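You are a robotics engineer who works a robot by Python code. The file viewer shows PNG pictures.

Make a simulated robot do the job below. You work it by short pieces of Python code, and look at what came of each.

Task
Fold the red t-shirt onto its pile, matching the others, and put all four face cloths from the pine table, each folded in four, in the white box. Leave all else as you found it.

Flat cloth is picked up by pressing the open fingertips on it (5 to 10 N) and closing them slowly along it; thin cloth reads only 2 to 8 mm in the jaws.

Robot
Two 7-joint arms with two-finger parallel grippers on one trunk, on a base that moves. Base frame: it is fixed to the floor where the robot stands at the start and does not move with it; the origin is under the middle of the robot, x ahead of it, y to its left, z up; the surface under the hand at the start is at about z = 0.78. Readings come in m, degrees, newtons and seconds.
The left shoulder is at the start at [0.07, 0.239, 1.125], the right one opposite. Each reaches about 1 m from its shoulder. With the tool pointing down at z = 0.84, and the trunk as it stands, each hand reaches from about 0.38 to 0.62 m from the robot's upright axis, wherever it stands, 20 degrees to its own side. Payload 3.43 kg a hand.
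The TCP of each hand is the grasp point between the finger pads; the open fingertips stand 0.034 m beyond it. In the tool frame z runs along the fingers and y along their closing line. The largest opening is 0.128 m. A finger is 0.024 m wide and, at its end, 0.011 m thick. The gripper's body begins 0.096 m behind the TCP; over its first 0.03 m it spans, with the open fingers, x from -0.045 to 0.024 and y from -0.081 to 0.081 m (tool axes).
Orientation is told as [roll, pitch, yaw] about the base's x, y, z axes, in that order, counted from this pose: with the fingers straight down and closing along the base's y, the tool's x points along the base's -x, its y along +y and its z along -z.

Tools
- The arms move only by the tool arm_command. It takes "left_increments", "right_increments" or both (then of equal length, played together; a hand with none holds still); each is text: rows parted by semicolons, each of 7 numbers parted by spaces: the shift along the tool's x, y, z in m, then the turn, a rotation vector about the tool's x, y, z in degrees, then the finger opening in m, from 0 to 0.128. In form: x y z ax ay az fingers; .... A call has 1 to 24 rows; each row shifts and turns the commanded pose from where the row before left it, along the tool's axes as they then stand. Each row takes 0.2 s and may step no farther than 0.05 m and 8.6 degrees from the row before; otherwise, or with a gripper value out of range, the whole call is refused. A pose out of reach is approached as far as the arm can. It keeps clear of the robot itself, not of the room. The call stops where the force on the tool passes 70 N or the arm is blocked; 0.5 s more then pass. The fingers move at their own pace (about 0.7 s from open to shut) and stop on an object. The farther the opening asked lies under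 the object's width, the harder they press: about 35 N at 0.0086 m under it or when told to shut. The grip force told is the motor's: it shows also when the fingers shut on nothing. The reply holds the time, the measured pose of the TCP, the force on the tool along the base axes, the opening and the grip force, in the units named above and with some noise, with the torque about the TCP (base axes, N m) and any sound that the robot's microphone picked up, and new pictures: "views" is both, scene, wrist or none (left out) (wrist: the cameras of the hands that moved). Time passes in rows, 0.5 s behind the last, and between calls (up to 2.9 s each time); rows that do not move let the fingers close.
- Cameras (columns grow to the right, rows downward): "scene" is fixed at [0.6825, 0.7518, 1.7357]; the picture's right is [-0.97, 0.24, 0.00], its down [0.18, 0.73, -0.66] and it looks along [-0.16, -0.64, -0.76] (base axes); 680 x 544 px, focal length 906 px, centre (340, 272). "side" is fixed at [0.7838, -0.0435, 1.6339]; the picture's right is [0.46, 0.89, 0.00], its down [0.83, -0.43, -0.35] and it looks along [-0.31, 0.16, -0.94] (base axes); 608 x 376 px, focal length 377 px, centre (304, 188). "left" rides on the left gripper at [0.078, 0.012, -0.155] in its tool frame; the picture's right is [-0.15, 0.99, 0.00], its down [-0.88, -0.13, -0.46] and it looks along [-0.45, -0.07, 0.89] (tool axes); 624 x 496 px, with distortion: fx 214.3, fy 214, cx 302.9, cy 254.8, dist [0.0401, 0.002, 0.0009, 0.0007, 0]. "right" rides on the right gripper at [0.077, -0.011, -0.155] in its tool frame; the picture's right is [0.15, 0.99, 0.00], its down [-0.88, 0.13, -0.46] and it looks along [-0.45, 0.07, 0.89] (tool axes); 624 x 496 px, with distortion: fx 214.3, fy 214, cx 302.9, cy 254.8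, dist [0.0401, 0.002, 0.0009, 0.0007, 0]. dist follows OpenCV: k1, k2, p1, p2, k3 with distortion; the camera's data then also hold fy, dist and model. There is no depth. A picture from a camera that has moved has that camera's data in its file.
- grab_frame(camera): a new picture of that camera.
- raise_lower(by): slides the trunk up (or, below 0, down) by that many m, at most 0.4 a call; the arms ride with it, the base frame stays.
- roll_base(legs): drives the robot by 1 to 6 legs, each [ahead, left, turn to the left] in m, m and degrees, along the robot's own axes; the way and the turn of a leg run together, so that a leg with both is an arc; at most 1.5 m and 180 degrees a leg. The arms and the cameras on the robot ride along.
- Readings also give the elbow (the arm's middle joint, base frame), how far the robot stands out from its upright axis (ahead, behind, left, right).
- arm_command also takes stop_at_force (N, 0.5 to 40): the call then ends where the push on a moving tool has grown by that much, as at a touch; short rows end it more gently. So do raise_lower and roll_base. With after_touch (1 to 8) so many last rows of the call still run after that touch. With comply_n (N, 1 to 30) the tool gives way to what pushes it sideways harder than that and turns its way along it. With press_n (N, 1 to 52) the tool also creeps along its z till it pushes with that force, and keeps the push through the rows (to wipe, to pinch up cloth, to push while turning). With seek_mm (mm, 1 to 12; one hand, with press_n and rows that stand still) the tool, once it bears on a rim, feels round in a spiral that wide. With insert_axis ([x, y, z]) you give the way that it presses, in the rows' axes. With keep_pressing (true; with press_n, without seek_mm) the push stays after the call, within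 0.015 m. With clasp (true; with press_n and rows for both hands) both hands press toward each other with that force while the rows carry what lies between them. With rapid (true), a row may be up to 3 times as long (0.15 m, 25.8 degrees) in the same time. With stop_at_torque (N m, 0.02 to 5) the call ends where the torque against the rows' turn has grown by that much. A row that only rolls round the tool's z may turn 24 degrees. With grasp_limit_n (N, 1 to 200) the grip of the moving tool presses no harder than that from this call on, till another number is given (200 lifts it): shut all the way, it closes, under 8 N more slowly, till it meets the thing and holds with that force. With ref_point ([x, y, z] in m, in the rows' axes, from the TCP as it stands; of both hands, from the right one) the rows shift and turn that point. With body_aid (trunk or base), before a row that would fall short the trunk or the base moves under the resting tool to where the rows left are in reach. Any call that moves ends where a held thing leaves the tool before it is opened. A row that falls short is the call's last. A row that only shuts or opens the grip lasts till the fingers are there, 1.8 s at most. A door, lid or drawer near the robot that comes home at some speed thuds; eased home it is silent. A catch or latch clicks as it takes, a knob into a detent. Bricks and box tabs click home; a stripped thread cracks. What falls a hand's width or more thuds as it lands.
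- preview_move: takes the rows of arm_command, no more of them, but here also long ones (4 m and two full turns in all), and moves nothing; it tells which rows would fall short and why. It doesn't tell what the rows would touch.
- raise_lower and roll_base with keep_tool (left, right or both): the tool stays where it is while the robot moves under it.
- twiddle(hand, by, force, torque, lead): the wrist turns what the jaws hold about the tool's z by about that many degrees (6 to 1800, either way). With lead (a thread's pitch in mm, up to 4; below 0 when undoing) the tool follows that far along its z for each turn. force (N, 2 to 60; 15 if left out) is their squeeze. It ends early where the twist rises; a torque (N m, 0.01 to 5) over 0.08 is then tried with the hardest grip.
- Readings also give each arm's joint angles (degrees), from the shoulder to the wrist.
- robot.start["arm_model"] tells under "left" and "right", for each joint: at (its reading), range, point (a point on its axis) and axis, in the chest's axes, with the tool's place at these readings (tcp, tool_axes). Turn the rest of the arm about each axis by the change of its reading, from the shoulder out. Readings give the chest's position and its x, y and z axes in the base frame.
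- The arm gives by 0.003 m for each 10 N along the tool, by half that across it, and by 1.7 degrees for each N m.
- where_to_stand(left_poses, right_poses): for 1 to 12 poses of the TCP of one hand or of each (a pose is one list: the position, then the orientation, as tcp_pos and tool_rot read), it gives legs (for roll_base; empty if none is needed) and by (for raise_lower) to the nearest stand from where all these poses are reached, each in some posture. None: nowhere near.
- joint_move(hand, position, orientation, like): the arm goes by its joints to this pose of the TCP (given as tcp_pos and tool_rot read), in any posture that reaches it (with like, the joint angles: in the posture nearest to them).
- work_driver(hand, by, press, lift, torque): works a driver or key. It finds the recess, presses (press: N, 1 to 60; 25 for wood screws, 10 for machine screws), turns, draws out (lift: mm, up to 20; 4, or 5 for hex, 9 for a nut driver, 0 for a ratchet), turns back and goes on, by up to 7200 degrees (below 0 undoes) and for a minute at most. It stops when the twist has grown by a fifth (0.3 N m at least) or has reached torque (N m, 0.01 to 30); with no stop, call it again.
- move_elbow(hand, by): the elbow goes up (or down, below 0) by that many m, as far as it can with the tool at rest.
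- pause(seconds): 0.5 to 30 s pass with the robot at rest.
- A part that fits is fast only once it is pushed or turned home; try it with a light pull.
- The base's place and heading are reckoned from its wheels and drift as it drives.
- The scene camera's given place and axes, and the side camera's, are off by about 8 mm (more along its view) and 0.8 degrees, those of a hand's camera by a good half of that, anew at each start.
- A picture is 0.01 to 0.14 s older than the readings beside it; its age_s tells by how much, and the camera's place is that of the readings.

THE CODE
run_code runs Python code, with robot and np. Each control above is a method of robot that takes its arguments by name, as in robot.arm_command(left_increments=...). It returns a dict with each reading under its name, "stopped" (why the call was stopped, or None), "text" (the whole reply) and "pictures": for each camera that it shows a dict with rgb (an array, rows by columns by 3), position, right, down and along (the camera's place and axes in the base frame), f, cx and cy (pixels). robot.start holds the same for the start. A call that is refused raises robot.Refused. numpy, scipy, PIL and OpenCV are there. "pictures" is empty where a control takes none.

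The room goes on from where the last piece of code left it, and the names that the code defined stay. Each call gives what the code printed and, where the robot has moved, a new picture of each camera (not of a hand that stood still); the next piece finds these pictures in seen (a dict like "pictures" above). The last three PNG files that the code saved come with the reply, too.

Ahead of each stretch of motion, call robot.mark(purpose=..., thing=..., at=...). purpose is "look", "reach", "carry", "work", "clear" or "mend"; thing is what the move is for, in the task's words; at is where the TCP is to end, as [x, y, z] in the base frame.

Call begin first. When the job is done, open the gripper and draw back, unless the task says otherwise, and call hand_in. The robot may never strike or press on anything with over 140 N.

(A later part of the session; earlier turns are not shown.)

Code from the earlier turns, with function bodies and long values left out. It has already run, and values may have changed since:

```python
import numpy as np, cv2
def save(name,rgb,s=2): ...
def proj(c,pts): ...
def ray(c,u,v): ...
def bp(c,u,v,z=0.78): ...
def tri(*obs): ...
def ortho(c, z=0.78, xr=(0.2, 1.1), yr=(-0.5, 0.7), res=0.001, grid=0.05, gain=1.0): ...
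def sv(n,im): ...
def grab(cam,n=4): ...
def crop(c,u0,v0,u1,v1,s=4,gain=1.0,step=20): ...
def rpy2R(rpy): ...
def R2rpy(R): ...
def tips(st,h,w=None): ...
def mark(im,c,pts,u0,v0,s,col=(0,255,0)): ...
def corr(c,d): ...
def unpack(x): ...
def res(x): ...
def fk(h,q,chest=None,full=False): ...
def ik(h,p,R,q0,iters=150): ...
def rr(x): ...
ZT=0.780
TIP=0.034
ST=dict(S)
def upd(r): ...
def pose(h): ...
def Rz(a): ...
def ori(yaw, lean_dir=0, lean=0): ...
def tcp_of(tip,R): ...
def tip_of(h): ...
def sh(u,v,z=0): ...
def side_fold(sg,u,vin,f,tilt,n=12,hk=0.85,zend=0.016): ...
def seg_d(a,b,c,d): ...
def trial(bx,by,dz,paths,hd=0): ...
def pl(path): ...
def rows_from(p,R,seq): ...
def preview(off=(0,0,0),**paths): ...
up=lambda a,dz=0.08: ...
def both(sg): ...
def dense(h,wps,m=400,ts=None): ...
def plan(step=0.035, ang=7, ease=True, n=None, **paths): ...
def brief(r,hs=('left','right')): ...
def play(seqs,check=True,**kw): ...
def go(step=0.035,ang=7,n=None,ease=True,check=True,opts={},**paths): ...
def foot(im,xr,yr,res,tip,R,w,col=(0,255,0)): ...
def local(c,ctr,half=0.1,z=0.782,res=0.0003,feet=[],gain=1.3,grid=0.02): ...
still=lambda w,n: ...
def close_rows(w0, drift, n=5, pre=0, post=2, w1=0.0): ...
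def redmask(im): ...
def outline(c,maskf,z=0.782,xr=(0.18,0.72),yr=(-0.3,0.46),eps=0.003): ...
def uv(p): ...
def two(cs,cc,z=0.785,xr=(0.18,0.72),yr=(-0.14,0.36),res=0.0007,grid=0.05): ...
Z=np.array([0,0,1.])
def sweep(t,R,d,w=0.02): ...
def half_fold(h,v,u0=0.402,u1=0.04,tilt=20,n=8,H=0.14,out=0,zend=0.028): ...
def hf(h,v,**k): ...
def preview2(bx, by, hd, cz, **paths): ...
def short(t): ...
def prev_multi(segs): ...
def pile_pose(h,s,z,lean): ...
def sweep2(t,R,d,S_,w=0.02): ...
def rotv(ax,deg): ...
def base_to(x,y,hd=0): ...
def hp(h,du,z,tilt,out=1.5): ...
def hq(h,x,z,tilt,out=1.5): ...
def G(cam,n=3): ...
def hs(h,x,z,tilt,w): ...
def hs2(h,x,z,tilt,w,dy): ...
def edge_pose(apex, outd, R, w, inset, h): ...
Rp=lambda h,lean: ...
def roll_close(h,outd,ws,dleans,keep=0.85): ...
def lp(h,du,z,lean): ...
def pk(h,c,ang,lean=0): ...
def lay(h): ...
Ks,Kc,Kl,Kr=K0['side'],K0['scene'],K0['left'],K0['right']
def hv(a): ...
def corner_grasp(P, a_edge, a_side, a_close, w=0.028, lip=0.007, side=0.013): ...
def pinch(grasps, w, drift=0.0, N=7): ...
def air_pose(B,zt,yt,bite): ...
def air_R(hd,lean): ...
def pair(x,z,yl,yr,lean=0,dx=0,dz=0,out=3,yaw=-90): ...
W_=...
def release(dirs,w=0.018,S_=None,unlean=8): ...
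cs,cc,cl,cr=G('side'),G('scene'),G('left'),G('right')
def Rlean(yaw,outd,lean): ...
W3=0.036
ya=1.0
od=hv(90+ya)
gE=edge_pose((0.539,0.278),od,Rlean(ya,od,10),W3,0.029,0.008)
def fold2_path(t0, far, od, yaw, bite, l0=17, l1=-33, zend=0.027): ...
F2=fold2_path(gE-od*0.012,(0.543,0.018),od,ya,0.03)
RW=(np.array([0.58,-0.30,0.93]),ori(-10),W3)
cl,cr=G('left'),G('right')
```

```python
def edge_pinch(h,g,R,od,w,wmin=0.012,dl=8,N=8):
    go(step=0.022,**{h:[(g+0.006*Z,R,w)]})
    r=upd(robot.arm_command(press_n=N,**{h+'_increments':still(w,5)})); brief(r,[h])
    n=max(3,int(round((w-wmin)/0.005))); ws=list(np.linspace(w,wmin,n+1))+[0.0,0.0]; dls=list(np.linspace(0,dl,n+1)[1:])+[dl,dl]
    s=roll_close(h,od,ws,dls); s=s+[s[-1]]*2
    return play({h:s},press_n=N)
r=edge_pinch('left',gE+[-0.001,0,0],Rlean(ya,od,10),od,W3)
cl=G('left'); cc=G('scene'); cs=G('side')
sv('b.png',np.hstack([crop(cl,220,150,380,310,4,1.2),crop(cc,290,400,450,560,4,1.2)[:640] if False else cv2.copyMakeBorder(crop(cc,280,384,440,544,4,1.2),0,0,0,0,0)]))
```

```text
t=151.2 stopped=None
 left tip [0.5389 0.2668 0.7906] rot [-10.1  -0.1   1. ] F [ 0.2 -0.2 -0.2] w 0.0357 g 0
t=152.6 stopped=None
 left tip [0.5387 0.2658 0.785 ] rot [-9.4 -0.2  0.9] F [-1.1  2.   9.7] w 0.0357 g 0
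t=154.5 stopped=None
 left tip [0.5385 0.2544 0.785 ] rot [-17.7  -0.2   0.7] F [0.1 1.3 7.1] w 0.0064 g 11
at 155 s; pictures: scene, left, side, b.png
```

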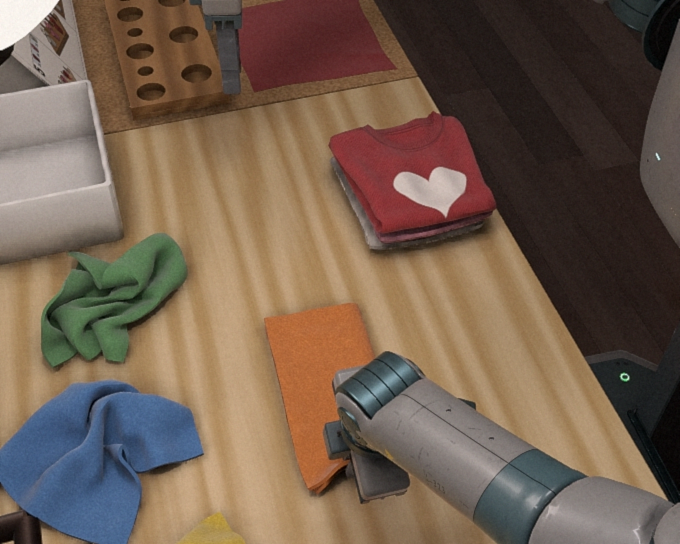

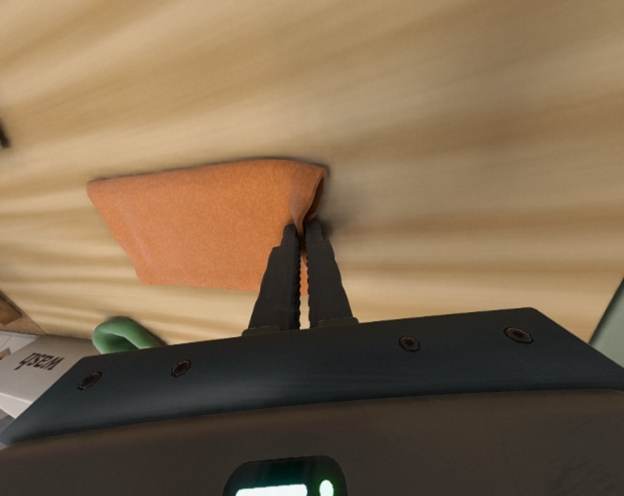

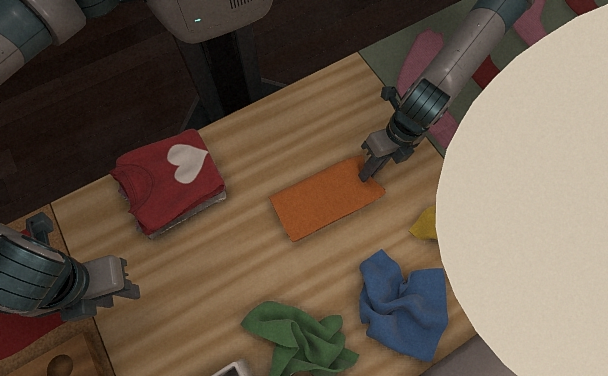

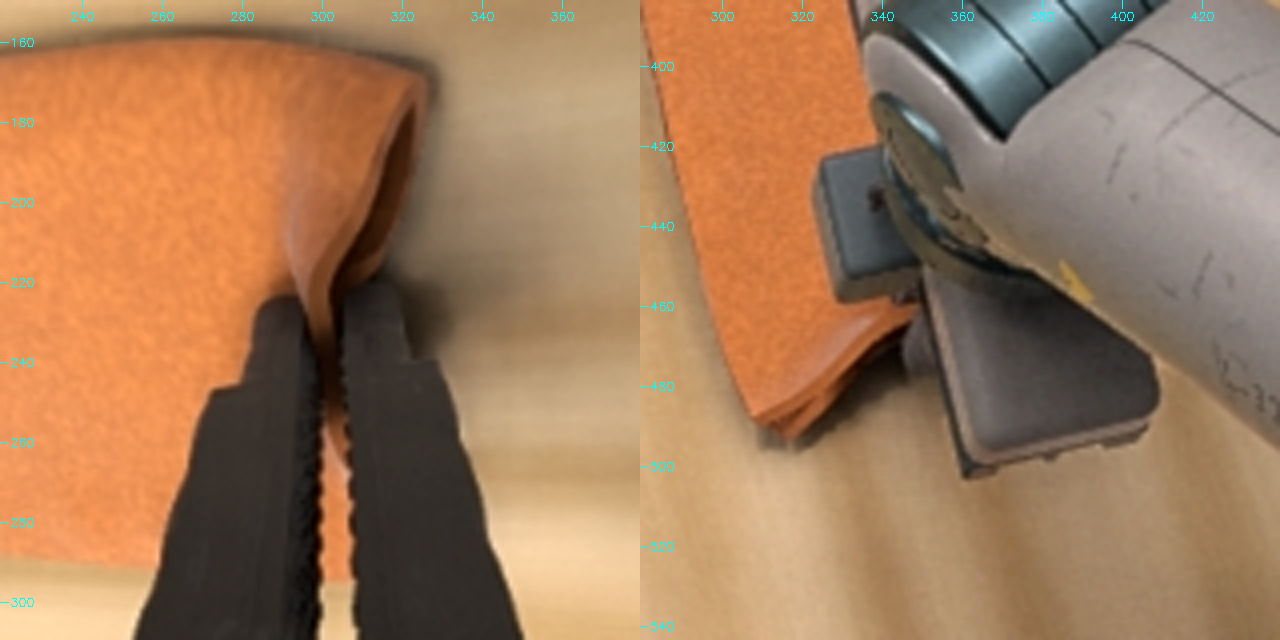

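```python
def hsvmask(lo,hi,smin=110,vmin=40):
    def f(im):
        h=cv2.cvtColor(im,cv2.COLOR_RGB2HSV); return ((h[...,0]>=lo)&(h[...,0]<=hi)&(h[...,1]>smin)&(h[...,2]>vmin)).astype(np.uint8)
    return f
orange=hsvmask(4,12,170)
print(outline(cs,orange,0.788,(0.4,0.7),(-0.05,0.35)))
t0=tip_of('left'); F2=fold2_path(t0,(0.5415,0.0225),od,ya,0.030,zend=0.028)
robot.mark(purpose='work',thing='fold the orange face cloth a second time',at=list(tcp_of(*F2[-1][:2])))
r=go(step=0.022,ang=5,left=F2[:4])
cl=G('left'); cc=G('scene'); cs=G('side')
sv('b.png',np.hstack([crop(cl,220,150,380,310,4,1.2),crop(cc,250,290,410,450,4,1.2)]))
```

```text
[[0.5945 0.2755]
 [0.5835 0.277 ]
 [0.5865 0.274 ]
 [0.574  0.274 ]
 [0.5485 0.2635]
 [0.553  0.2445]
 [0.546  0.2355]
 [0.5245 0.2375]
 [0.513  0.259 ]
 [0.497  0.2735]
 [0.487  0.2735]
 [0.475  0.2145]
 [0.4765 0.1575]
 [0.4805 0.156 ]
 [0.4765 0.1475]
 [0.478  0.0295]
 [0.4835 0.0235]
 [0.499  0.0265]
 [0.5005 0.0225]
 [0.506  0.026 ]
 [0.517  0.022 ]
 [0.519  0.0255]
 [0.521  0.0215]
 [0.5225 0.0255]
 [0.5315 0.022 ]
 [0.535  0.0255]
 [0.5375 0.021 ]
 [0.5385 0.025 ]
 [0.585  0.023 ]
 [0.597  0.0275]
 [0.599  0.0425]
 [0.598  0.025 ]
 [0.6015 0.028 ]
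 [0.6025 0.068 ]
 [0.5995 0.056 ]
 [0.598  0.0705]
 [0.6025 0.073 ]
 [0.5975 0.086 ]
 [0.6025 0.083 ]
 [0.6035 0.1695]
 [0.6025 0.1925]
 [0.5985 0.1915]
 [0.6015 0.229 ]
 [0.5975 0.2275]
 [0.6005 0.2415]]
t=158.2 stopped=None
 left tip [0.5409 0.1281 0.8812] rot [11.   0.   1.3] F [ 0.1  0.5 -0.2] w 0.0046 g 35
at 158 s; pictures: scene, left, side, b.png
```

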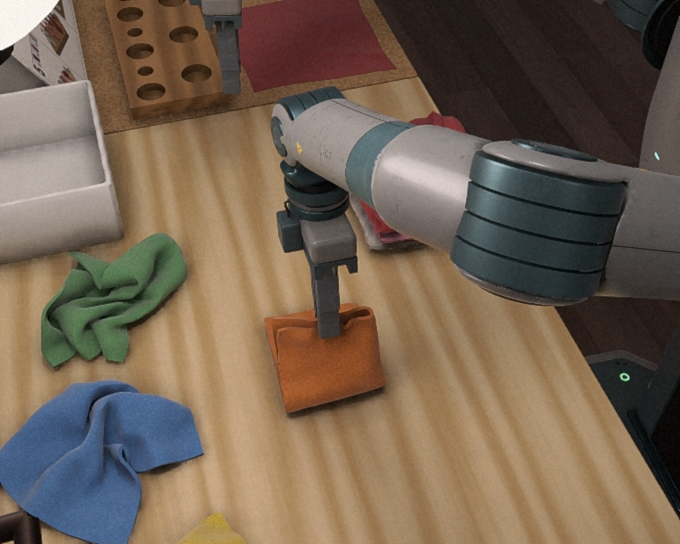

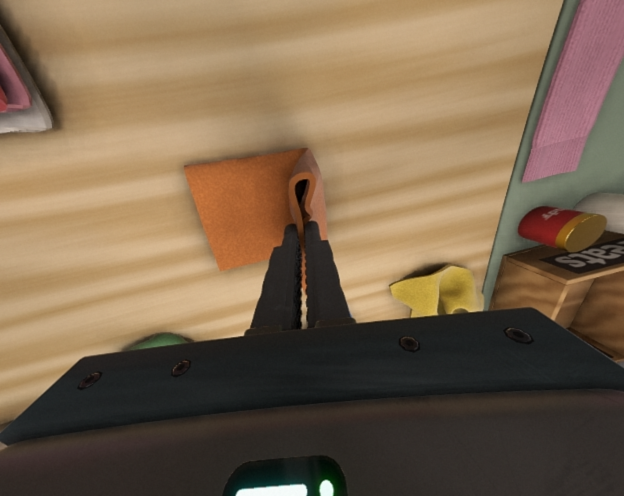

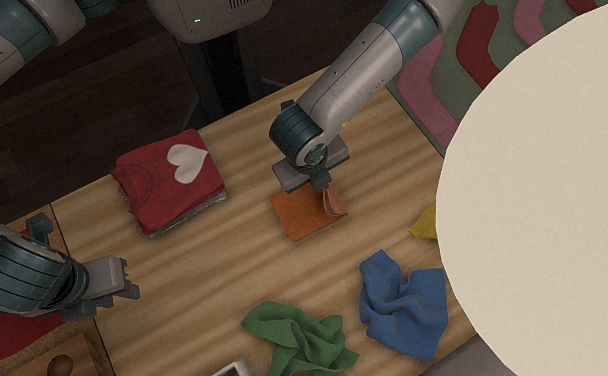

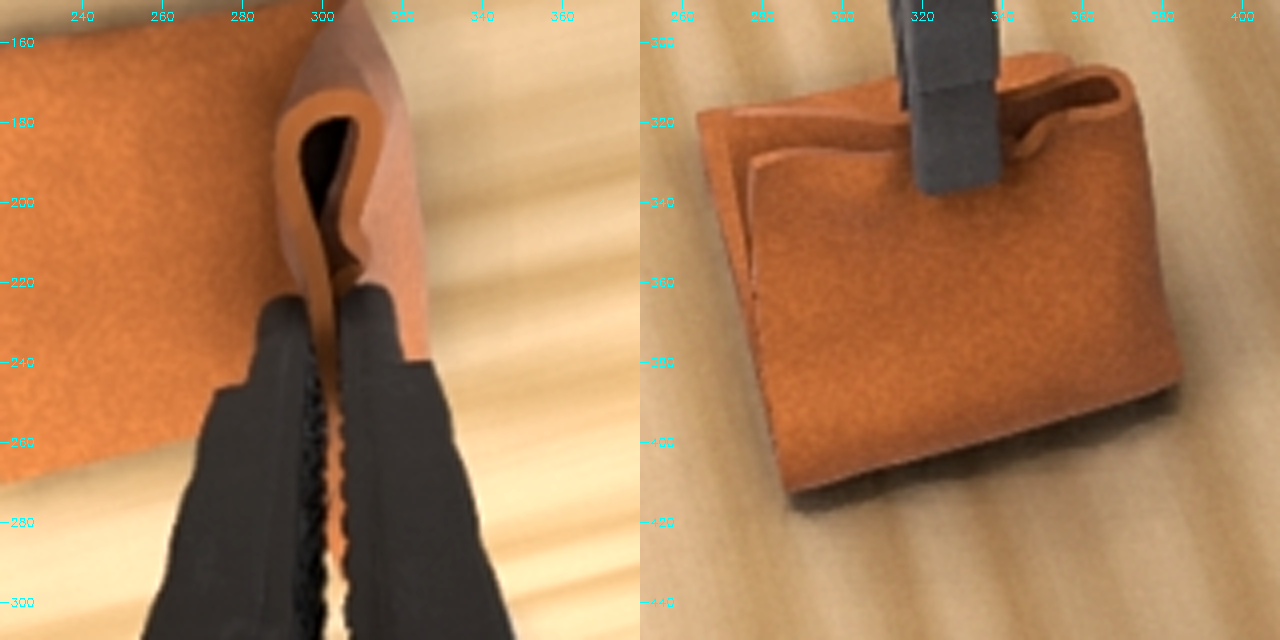

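```python
F2=fold2_path(t0,(0.5415,0.0225),od,ya,0.021,zend=0.025)
r=go(step=0.02,ang=5,left=F2[4:])
cc=G('scene'); cs=G('side'); sv('a.png',two(cs,cc,z=0.792,xr=(0.44,0.64),yr=(-0.03,0.2),res=0.00035,grid=0.02))
```

```text
t=160.8 stopped=None
 left tip [0.5413 0.0429 0.8053] rot [33.  -0.1  1.1] F [0.1 0.6 1.1] w 0.0046 g 35
at 161 s; pictures: scene, left, side, a.png
```

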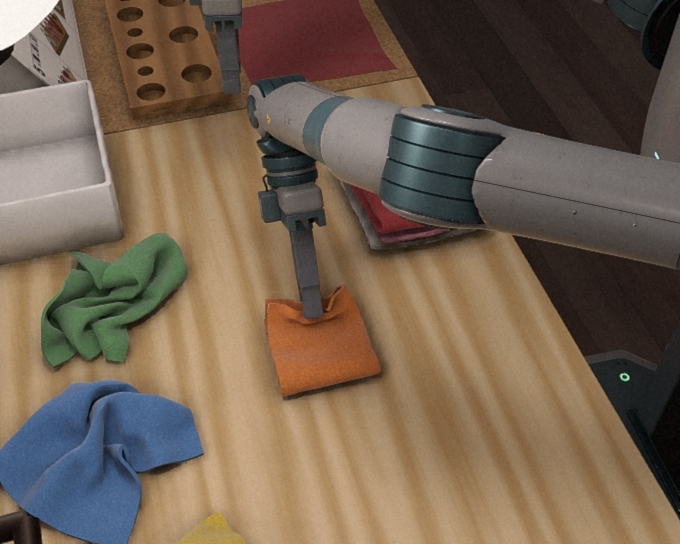

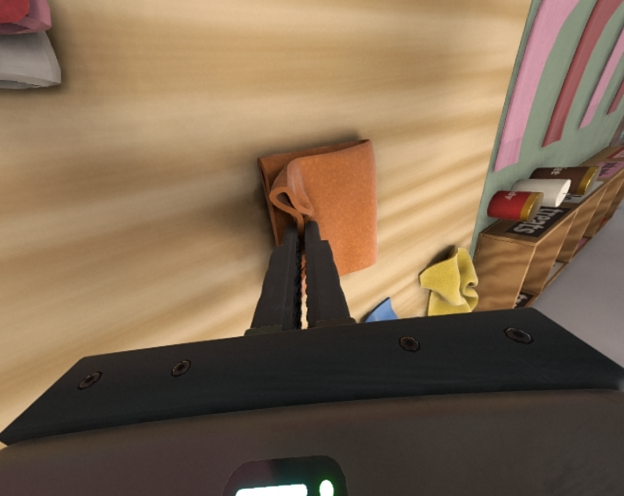

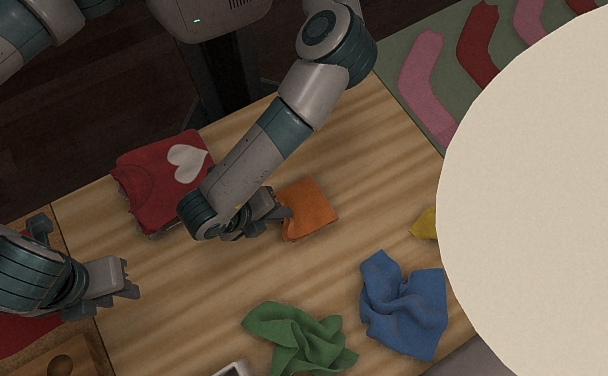

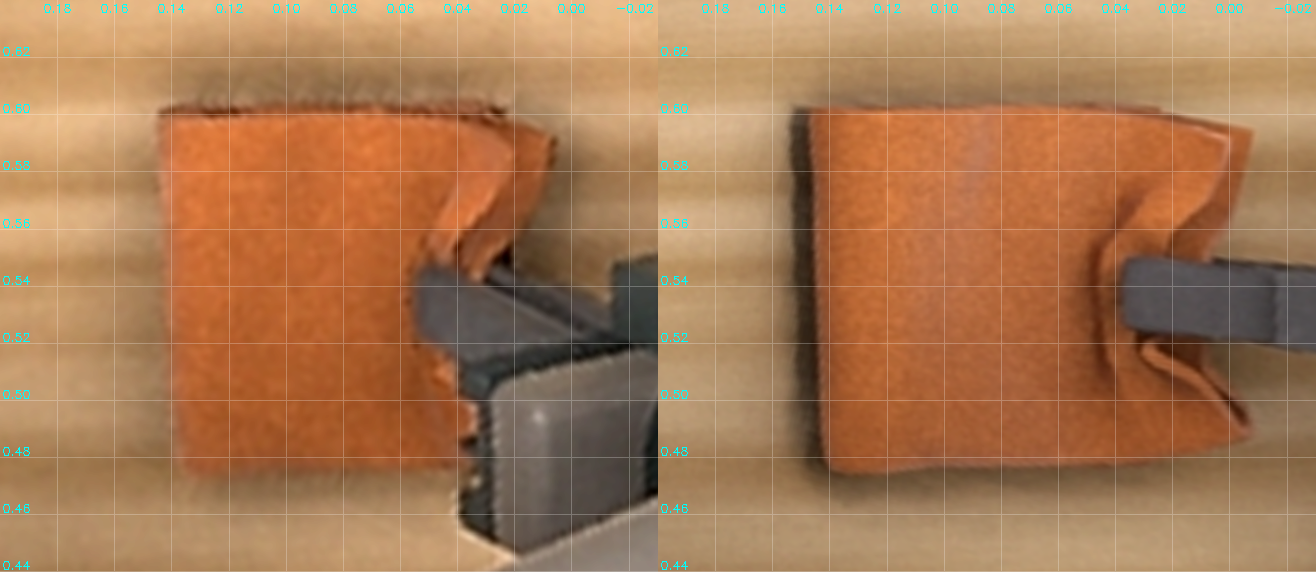

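```python
t=tip_of('left'); R=pose('left')[1]; t=t+od*0.007
S_=[(0,0.0,0),(0,0.001,0.02),(0.003,0.001,0.02),(0.012,0.001,0.02),(0.024,0.002,0.02),(0.036,0.005,0.02),(0.045,0.016,0.02),(0.05,0.036,0.02),(0.048,0.06,0.02)]
robot.mark(purpose='clear',thing='orange face cloth folded in four',at=list(t-od*0.06+0.09*Z))
sq=[]
for i,(a,b,w) in enumerate(S_):
    R2=rotv(np.cross(Z,-od),-4*max(0,i-5))@R; sq.append((tcp_of(t-od*a+Z*b,R2),R2,w))
r=play({'left':sq})
cc=G('scene'); cs=G('side'); cl=G('left'); sv('a.png',np.hstack([two(cs,cc,z=0.792,xr=(0.44,0.64),yr=(-0.03,0.2),res=0.00045,grid=0.02),ortho(cl,0.792,(0.44,0.64),(-0.03,0.2),0.00045,0.02)]))
```

```text
t=163.3 stopped=None
 left tip [0.5424 0.0019 0.8651] rot [20.9  0.1  0.9] F [-0.1  0.4 -0.5] w 0.0196 g 0
at 163 s; pictures: scene, left, side, a.png
```

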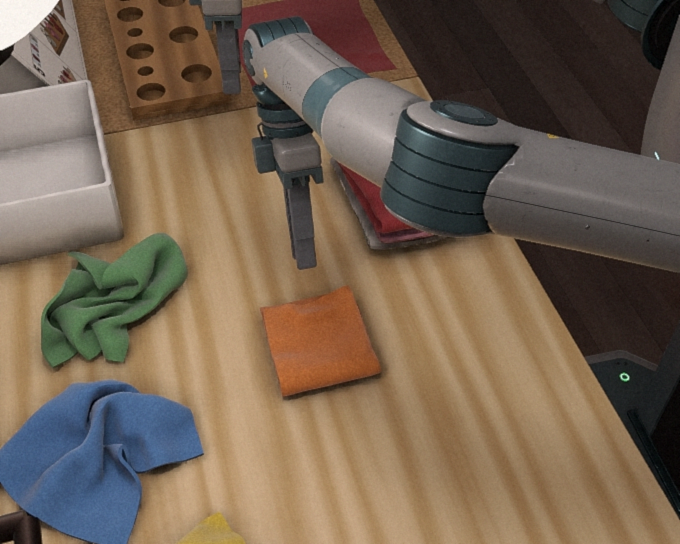

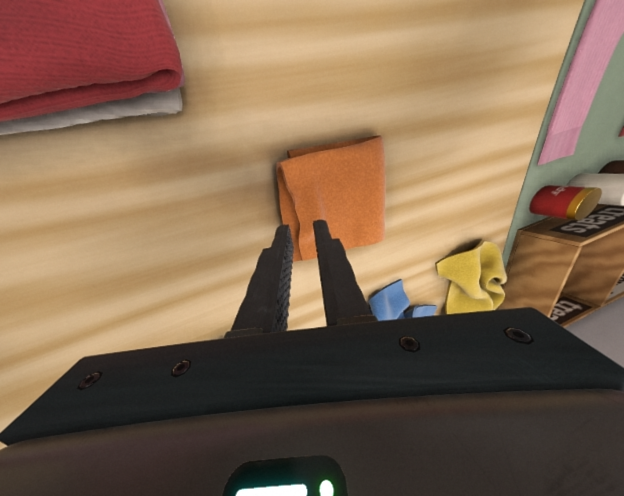

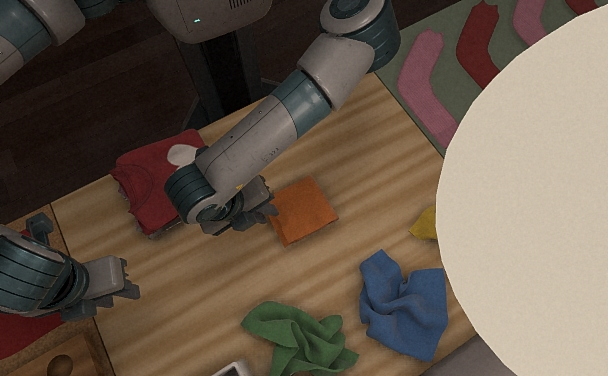

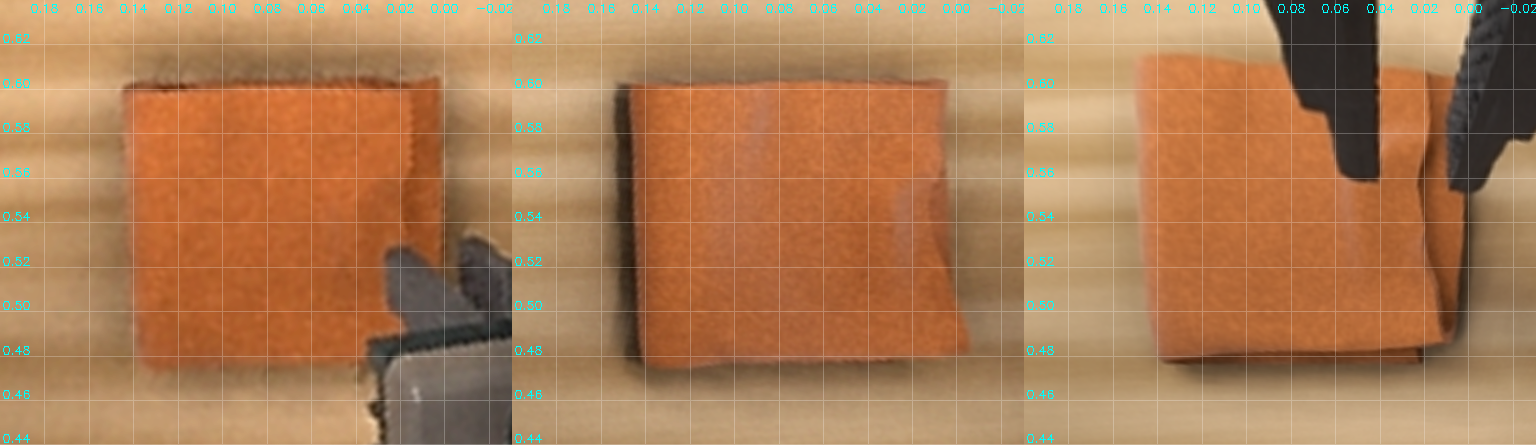

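```python
cr=G('right'); p,R=pose('right'); rel=dict(position=R.T@(cr['position']-p),**{k:R.T@cr[k] for k in('right','down','along')})
Ro=rpy2R([13.7,6.2,-140.1]); po=tcp_of([0.5706,0.0498,1.1256],Ro)
co=dict(cr); co['position']=po+Ro@rel['position']
for k in('right','down','along'): co[k]=Ro@rel[k]
print('near-left',tri((co,381,200),(cc,109,185),(cs,243,360)),'near-right',tri((co,444,262),(cc,90,81)))
for uv_ in[(381,200),(474,132),(506,203),(444,262)]: print(bp(co,*uv_,0.875))
print('floor',bp(co,446,162,0.785),tri((co,470,200),(cc,0,140)))
sv('a.png',crop(cc,0,60,140,280,5,1.1,10))
```

```text
near-left (array([ 0.7651, -0.1572,  0.874 ]), [0.02663881723424731, 0.0201873535486276, 0.009950804966030957]) near-right (array([ 0.7799, -0.3991,  0.8924]), [0.00109776506319058, 0.0010977650631903608])
[ 0.7456 -0.1301  0.875 ]
[ 0.9895 -0.1711  0.875 ]
[ 1.0038 -0.4077  0.875 ]
[ 0.7889 -0.4228  0.875 ]
floor [ 0.9785 -0.2414  0.785 ] (array([ 0.9101, -0.2955,  0.8916]), [0.001152400049359863, 0.0011524000493597208])
at 163 s; pictures: a.png
```

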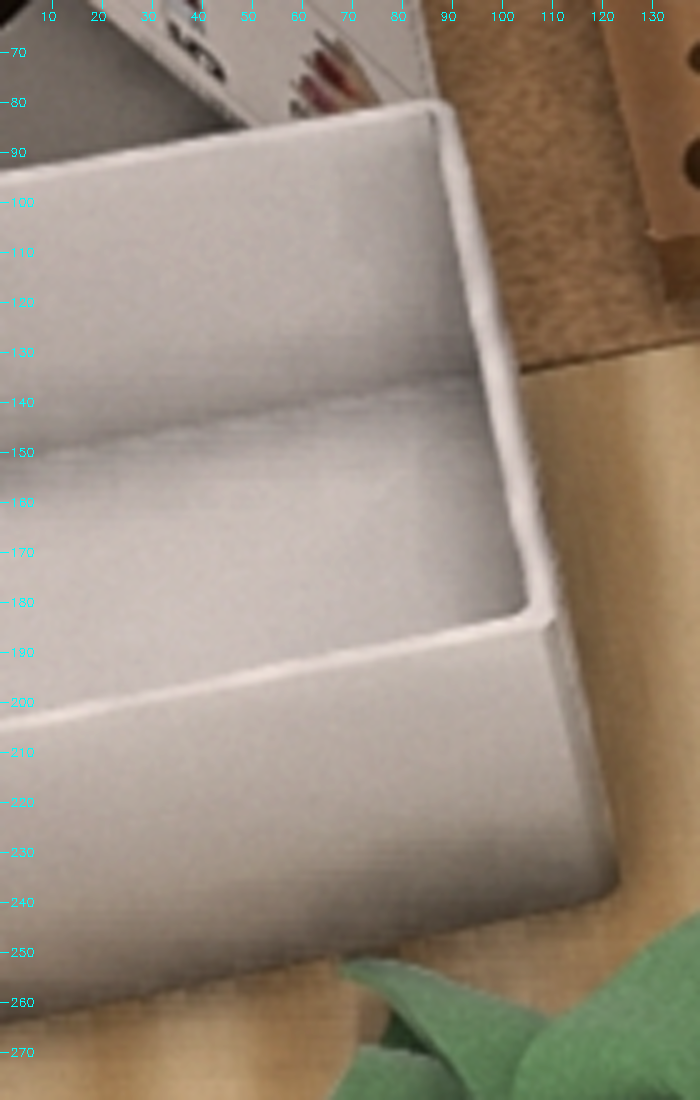

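```python
print('floor line',bp(cc,50,142,0.784),bp(cc,5,149,0.784),'rim in',bp(cc,104,181,0.877),bp(cc,86,83,0.877),bp(cc,5,202,0.877))
sv('a.png',crop(cs,130,0,310,140,6,2.5,10))
sv('b.png',crop(cc,560,0,680,544,2,2.5,20))
BX=np.array([0.864,-0.297,0]); BA=2.7; bd=hv(90+BA)
def box_path(zf,sg=1,c=0.0,lx=4):
    o=[]
    for s,z,l in[(-0.055,0.235,0),(-0.055,0.125,0),(-0.04,0.098,3),(0.0,0.06,11),(0.043,0.018,20)]:
        p=BX+bd*(sg*s+c); p[2]=(zf+z) if z<0.2 else 1.02
        o.append((p,rotv([0,1,0],-lx-(6 if z>0.2 else 0))@Rlean(BA,bd*sg,l),0))
    return o
for bx,by in[(0.03,-0.05),(0.05,-0.05),(0.05,-0.09),(0.07,-0.05),(0.07,-0.09),(0.07,0.0)]:
    print(bx,by,preview2(bx,by,0,1.125,right=[(np.array([0.7,-0.25,1.02]),ori(0))]+box_path(0.784)+box_path(0.80,-1))[:150])
```

```text
floor line [ 0.8631 -0.4047  0.784 ] [ 0.9317 -0.4044  0.784 ] rim in [ 0.7765 -0.1927  0.877 ] [ 0.7876 -0.4149  0.877 ] [ 0.907  -0.1828  0.877 ]
0.03 -0.05 right hand would fall short: row 6, 7, 11 (row 6: the arm would meet the other arm; short by 0.059 m and 8.0 degrees; another posture of the arm reach
0.05 -0.05 right hand would fall short: row 6, 7, 11 (row 6: the arm would meet the other arm; short by 0.039 m and 5.0 degrees; another posture of the arm reach
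0.05 -0.09 right hand would fall short: row 5, 6, 7 (row 5: the arm would meet the other arm; short by 0.005 m and 1.0 degrees; another posture of the arm reache
0.07 -0.05 right hand would fall short: row 1, 2, 6, 7 (row 1: the arm would meet the other arm; short by 0.112 m and 5.0 degrees; another posture of the arm rea
0.07 -0.09 right hand would fall short: row 1, 2, 6, 7 (row 1: the arm would meet the other arm; short by 0.155 m and 6.0 degrees; another posture of the arm rea
0.07 0.0 right hand would fall short: row 1, 11 (row 1: the arm would meet the other arm; short by 0.055 m and 2.0 degrees; another posture of the arm reaches
at 163 s; pictures: scene, side, a.png, b.png
```

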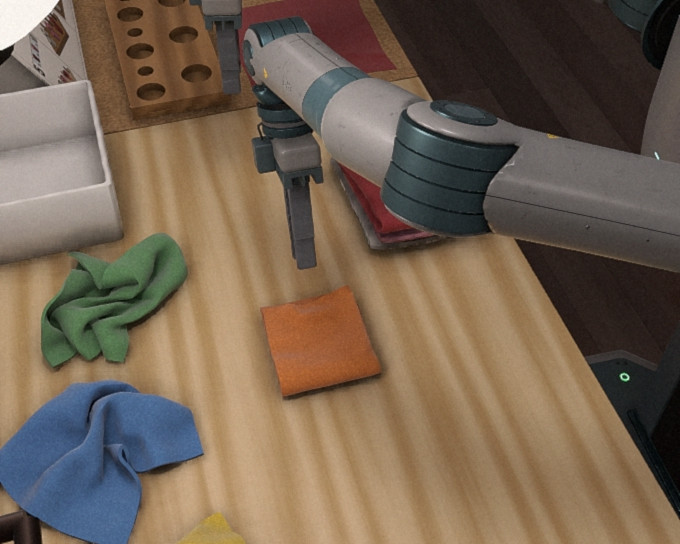

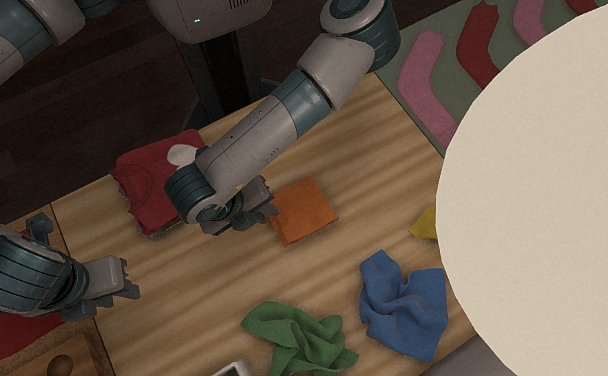

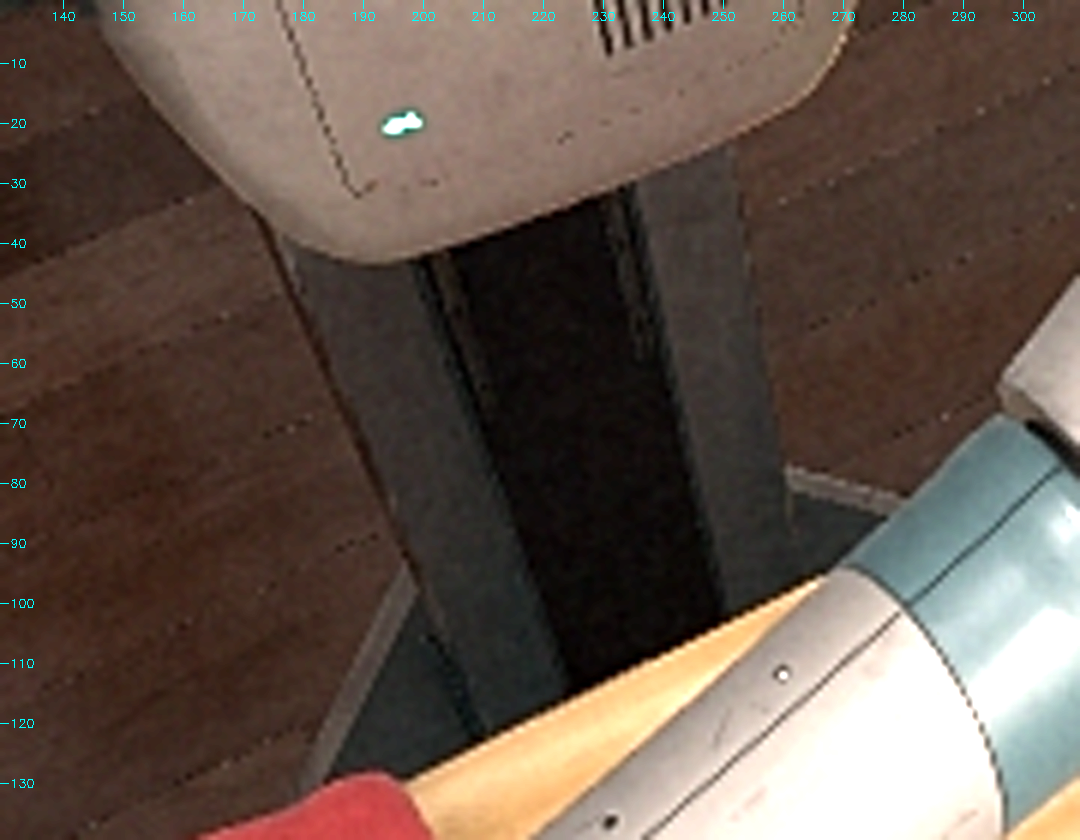

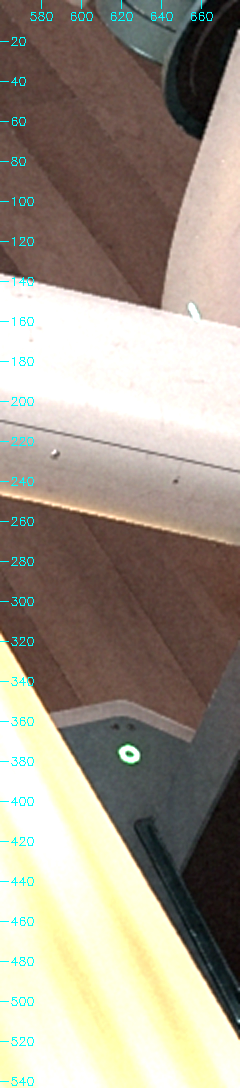

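```python
print('LED',tri((cs,196.5,20),(cc,657,157)),ST['robot x, y, heading'])
print('LED0',tri((Ks,149,45),(Kc,602.5,97)))
for x in (0.06,0.08,0.1): 
    d=ray(cs,215,38); print(cs['position']+d*(x-cs['position'][0])/d[0])
for bx,by in[(0.03,-0.05),(0.05,-0.05),(0.05,-0.09),(0.07,-0.05),(0.07,-0.09),(0.07,0.0)]:
    Rw=[(np.array([0.58+bx,-0.42+by,0.93]),ori(0)),(np.array([0.7,-0.3,1.02]),ori(0))]+box_path(0.784)+box_path(0.80,-1)
    print(bx,by,short(preview2(bx,by,0,1.125,left=[(np.array([0.55+bx,0.25+by,0.92]),ori(0))]*len(Rw),right=Rw)))
```

```text
LED (array([0.1085, 0.0446, 0.989 ]), [0.0015394756919556048, 0.0015394756919554044]) [-0.0203, 0.1147, 0.1]
LED0 (array([ 0.1319, -0.0654,  0.9942]), [0.0002727129099485859, 0.00027271290994862734])
[0.06   0.0803 0.8721]
[0.08   0.0768 0.8932]
[0.1    0.0734 0.9143]
0.03 -0.05 r:row 12 (row 12: joint 7 at its end 0.039
0.05 -0.05 r:row 12 (row 12: joint 7 at its end 0.008
0.05 -0.09 OK
0.07 -0.05 OK
0.07 -0.09 OK
0.07 0.0 r:row 12 (row 12: joint 7 at its end 0.014
at 163 s; pictures: scene, side
```

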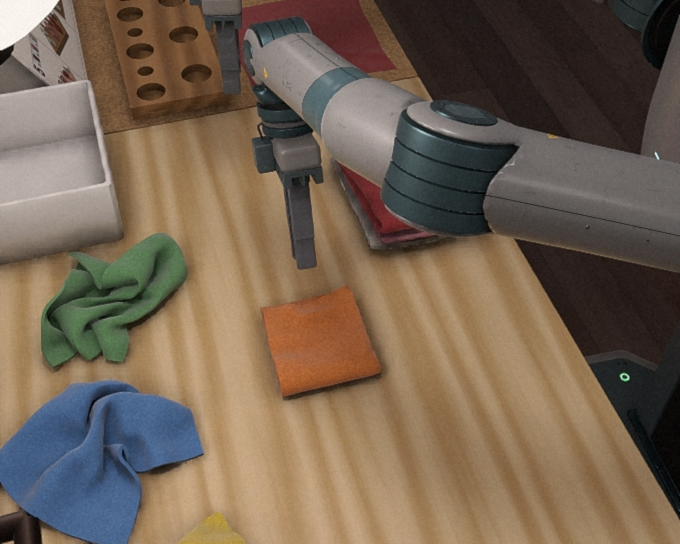

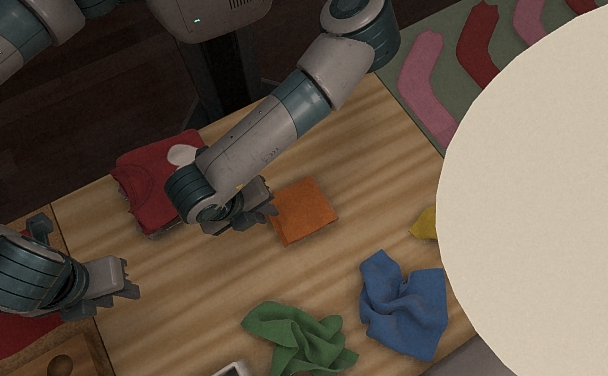

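```python
W4=0.042; ya=3.0; od=hv(90+ya)
gP=edge_pose((0.539,0.1425),od,Rlean(ya,od,17),W4,0.033,0.015)
robot.mark(purpose='reach',thing='orange face cloth folded in four',at=list(gP+TIP*Z))
r=go(step=0.045,ang=7.5,left=[(np.array([0.54,0.22,0.90]),ori(0,-90,6),0.028),(np.array([0.53,0.41,0.915]),ori(0),0.028),(np.array([0.53,0.45,0.92]),ori(0),0.028)],
     right=[(np.array([0.57,-0.15,0.91]),ori(-6,90,3),W4),(np.array([0.545,0.06,0.865]),Rlean(0,od,11),W4),(gP+0.04*Z,Rlean(ya,od,17),W4)])
cr=G('right')
sv('b.png',local(cr,gP,z=0.79,feet=[(gP,Rlean(ya,od,17),W4)],gain=1.2))
```

```text
t=167.4 stopped=None
 left tip [0.5291 0.4507 0.9195] rot [ 0.  -0.1 -0.1] F [ 0.4 -0.1  0.3] w 0.0266 g 0
 right tip [0.5402 0.1302 0.8302] rot [-16.9   0.2   3.1] F [-0.2 -2.1  0.6] w 0.0415 g 0
at 167 s; pictures: scene, right, left, side, b.png
```

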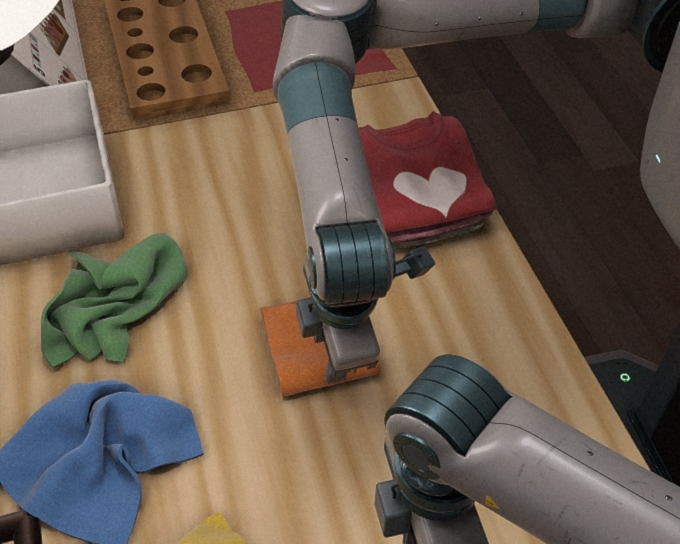

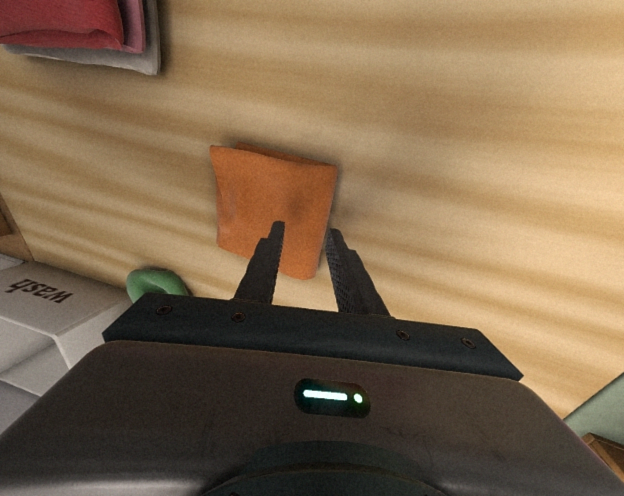

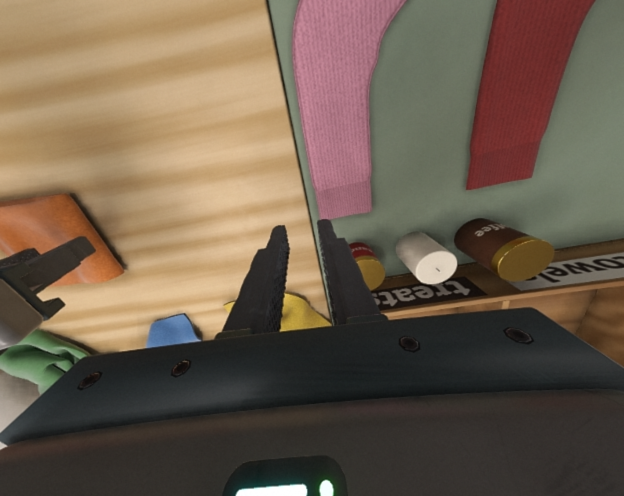

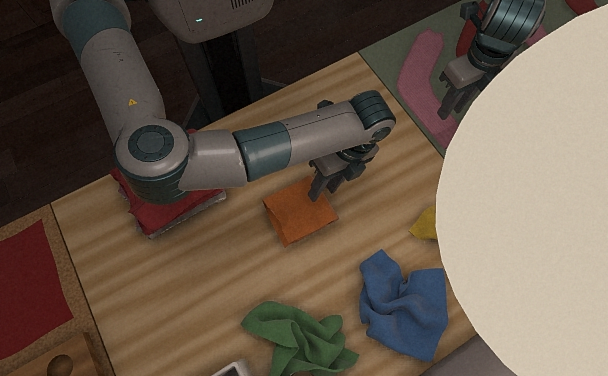

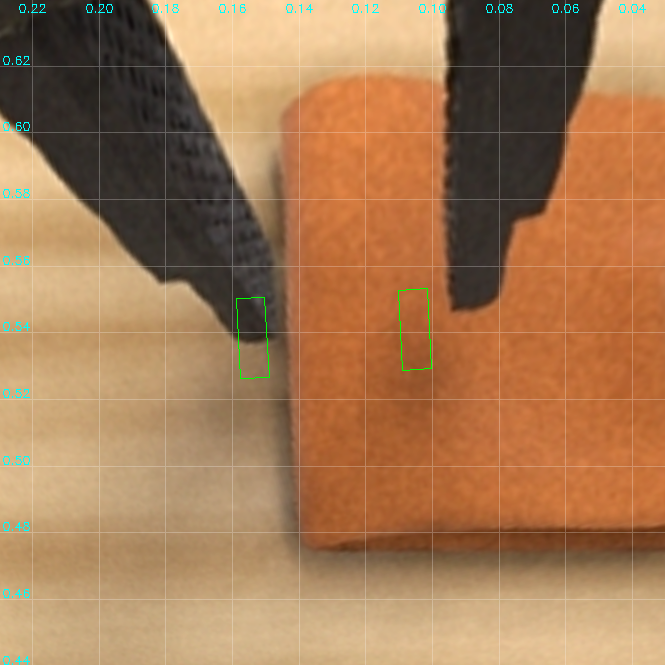

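```python
r=edge_pinch('right',gP+[0,-0.001,0],Rlean(ya,od,17),od,W4,wmin=0.017,dl=10)
cr=G('right'); cs=G('side')
sv('b.png',np.hstack([crop(cr,200,130,360,290,4,1.2),crop(cs,265,165,345,245,8,1.6)]))
```

```text
t=168.6 stopped=None
 right tip [0.5401 0.1281 0.7952] rot [-17.2  -0.1   3. ] F [-0.4 -2.3  0.6] w 0.0415 g 0
t=169.8 stopped=None
 right tip [0.5396 0.1267 0.7892] rot [-16.8  -0.2   3.1] F [-1.5 -0.6 10.7] w 0.0413 g 0
t=171.8 stopped=None
 right tip [0.5405 0.1138 0.7895] rot [-27.2  -0.3   3. ] F [ 0.6 -1.   7.7] w 0.0097 g 35
at 172 s; pictures: scene, right, side, b.png
```

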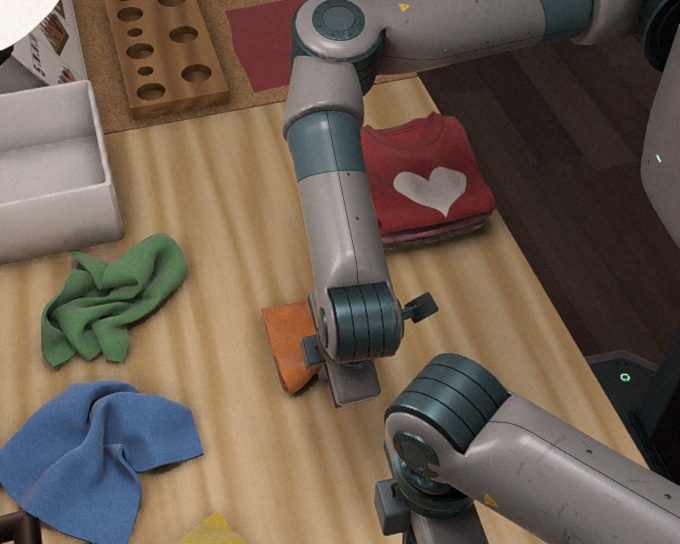

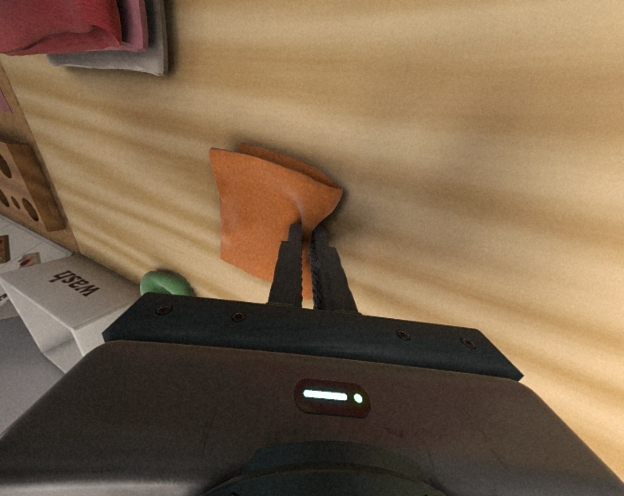

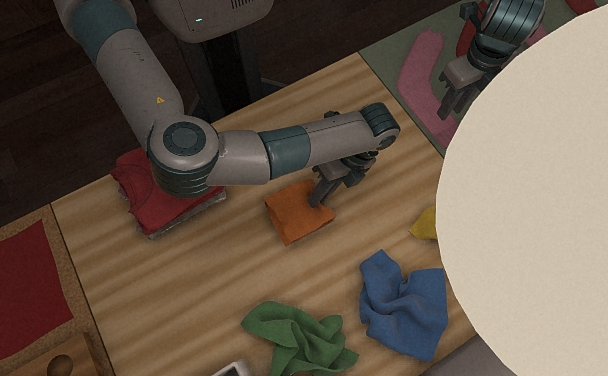

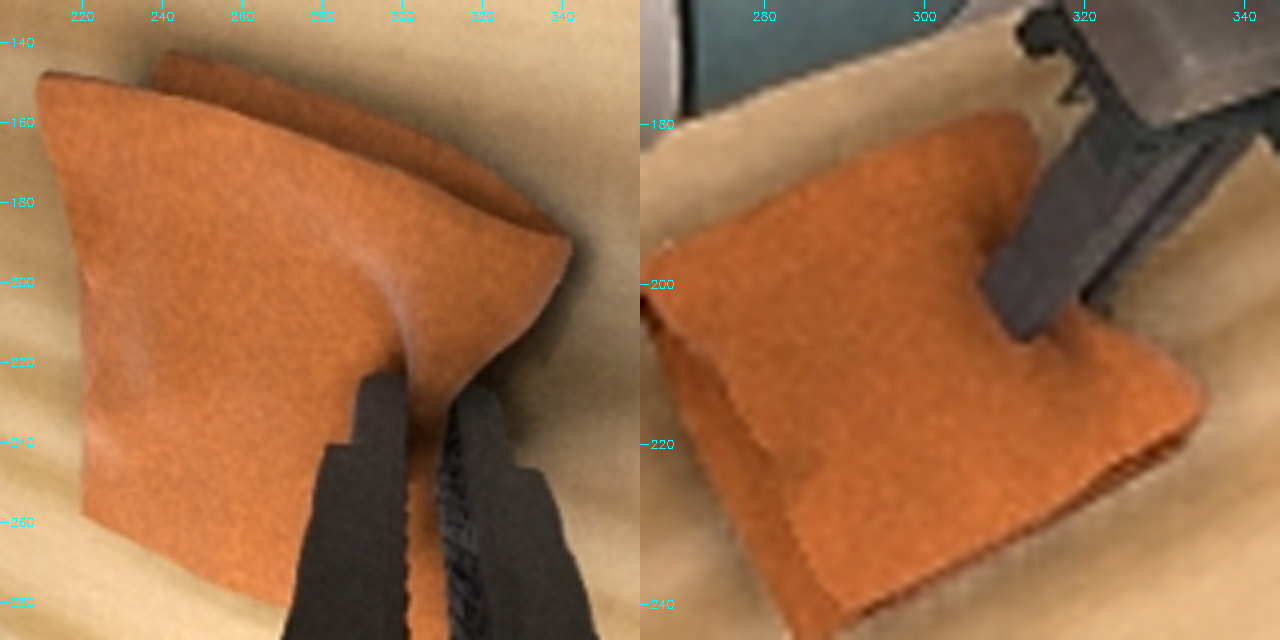

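```python
t0=tip_of('right')
robot.mark(purpose='carry',thing='folded orange face cloth to the white box',at=[0.864,-0.254,0.836])
r=go(step=0.03,ang=6,right=[(t0+[0,-0.004,0.04],Rlean(ya,od,24),0),(t0+[0.01,-0.03,0.13],Rlean(ya,od,12),0),(np.array([0.58,0.03,1.02]),Rlean(ya,od,0),0)])
r=base_to(0.07,-0.06); brief(r)
cs,cc,cl,cr=G('side'),G('scene'),G('left'),G('right')
t=tip_of('right'); u,v=proj(cc,t).astype(int); u2,v2=proj(cs,t).astype(int)
sv('b.png',np.hstack([crop(cr,230,130,390,290,4,1.2),crop(cc,u-80,v-40,u+80,v+120,4,1.2)]))
```

```text
t=174.8 stopped=None
 right tip [0.5805 0.0272 1.0167] rot [0.1 0.3 3.1] F [-0.1  0.1 -0.5] w 0.0090 g 34
base [0.0654, -0.0538, -0.0] None
t=176.8 stopped=None
 left tip [0.6156 0.2795 0.9194] rot [0. 0. 0.] F [-0.2  0.1 -0.5] w 0.0266 g 0
 right tip [ 0.6682 -0.1429  1.0158] rot [0.1 0.4 3.2] F [ 0.5  0.  -0.2] w 0.0090 g 34
at 178 s; pictures: scene, right, left, side, b.png
```

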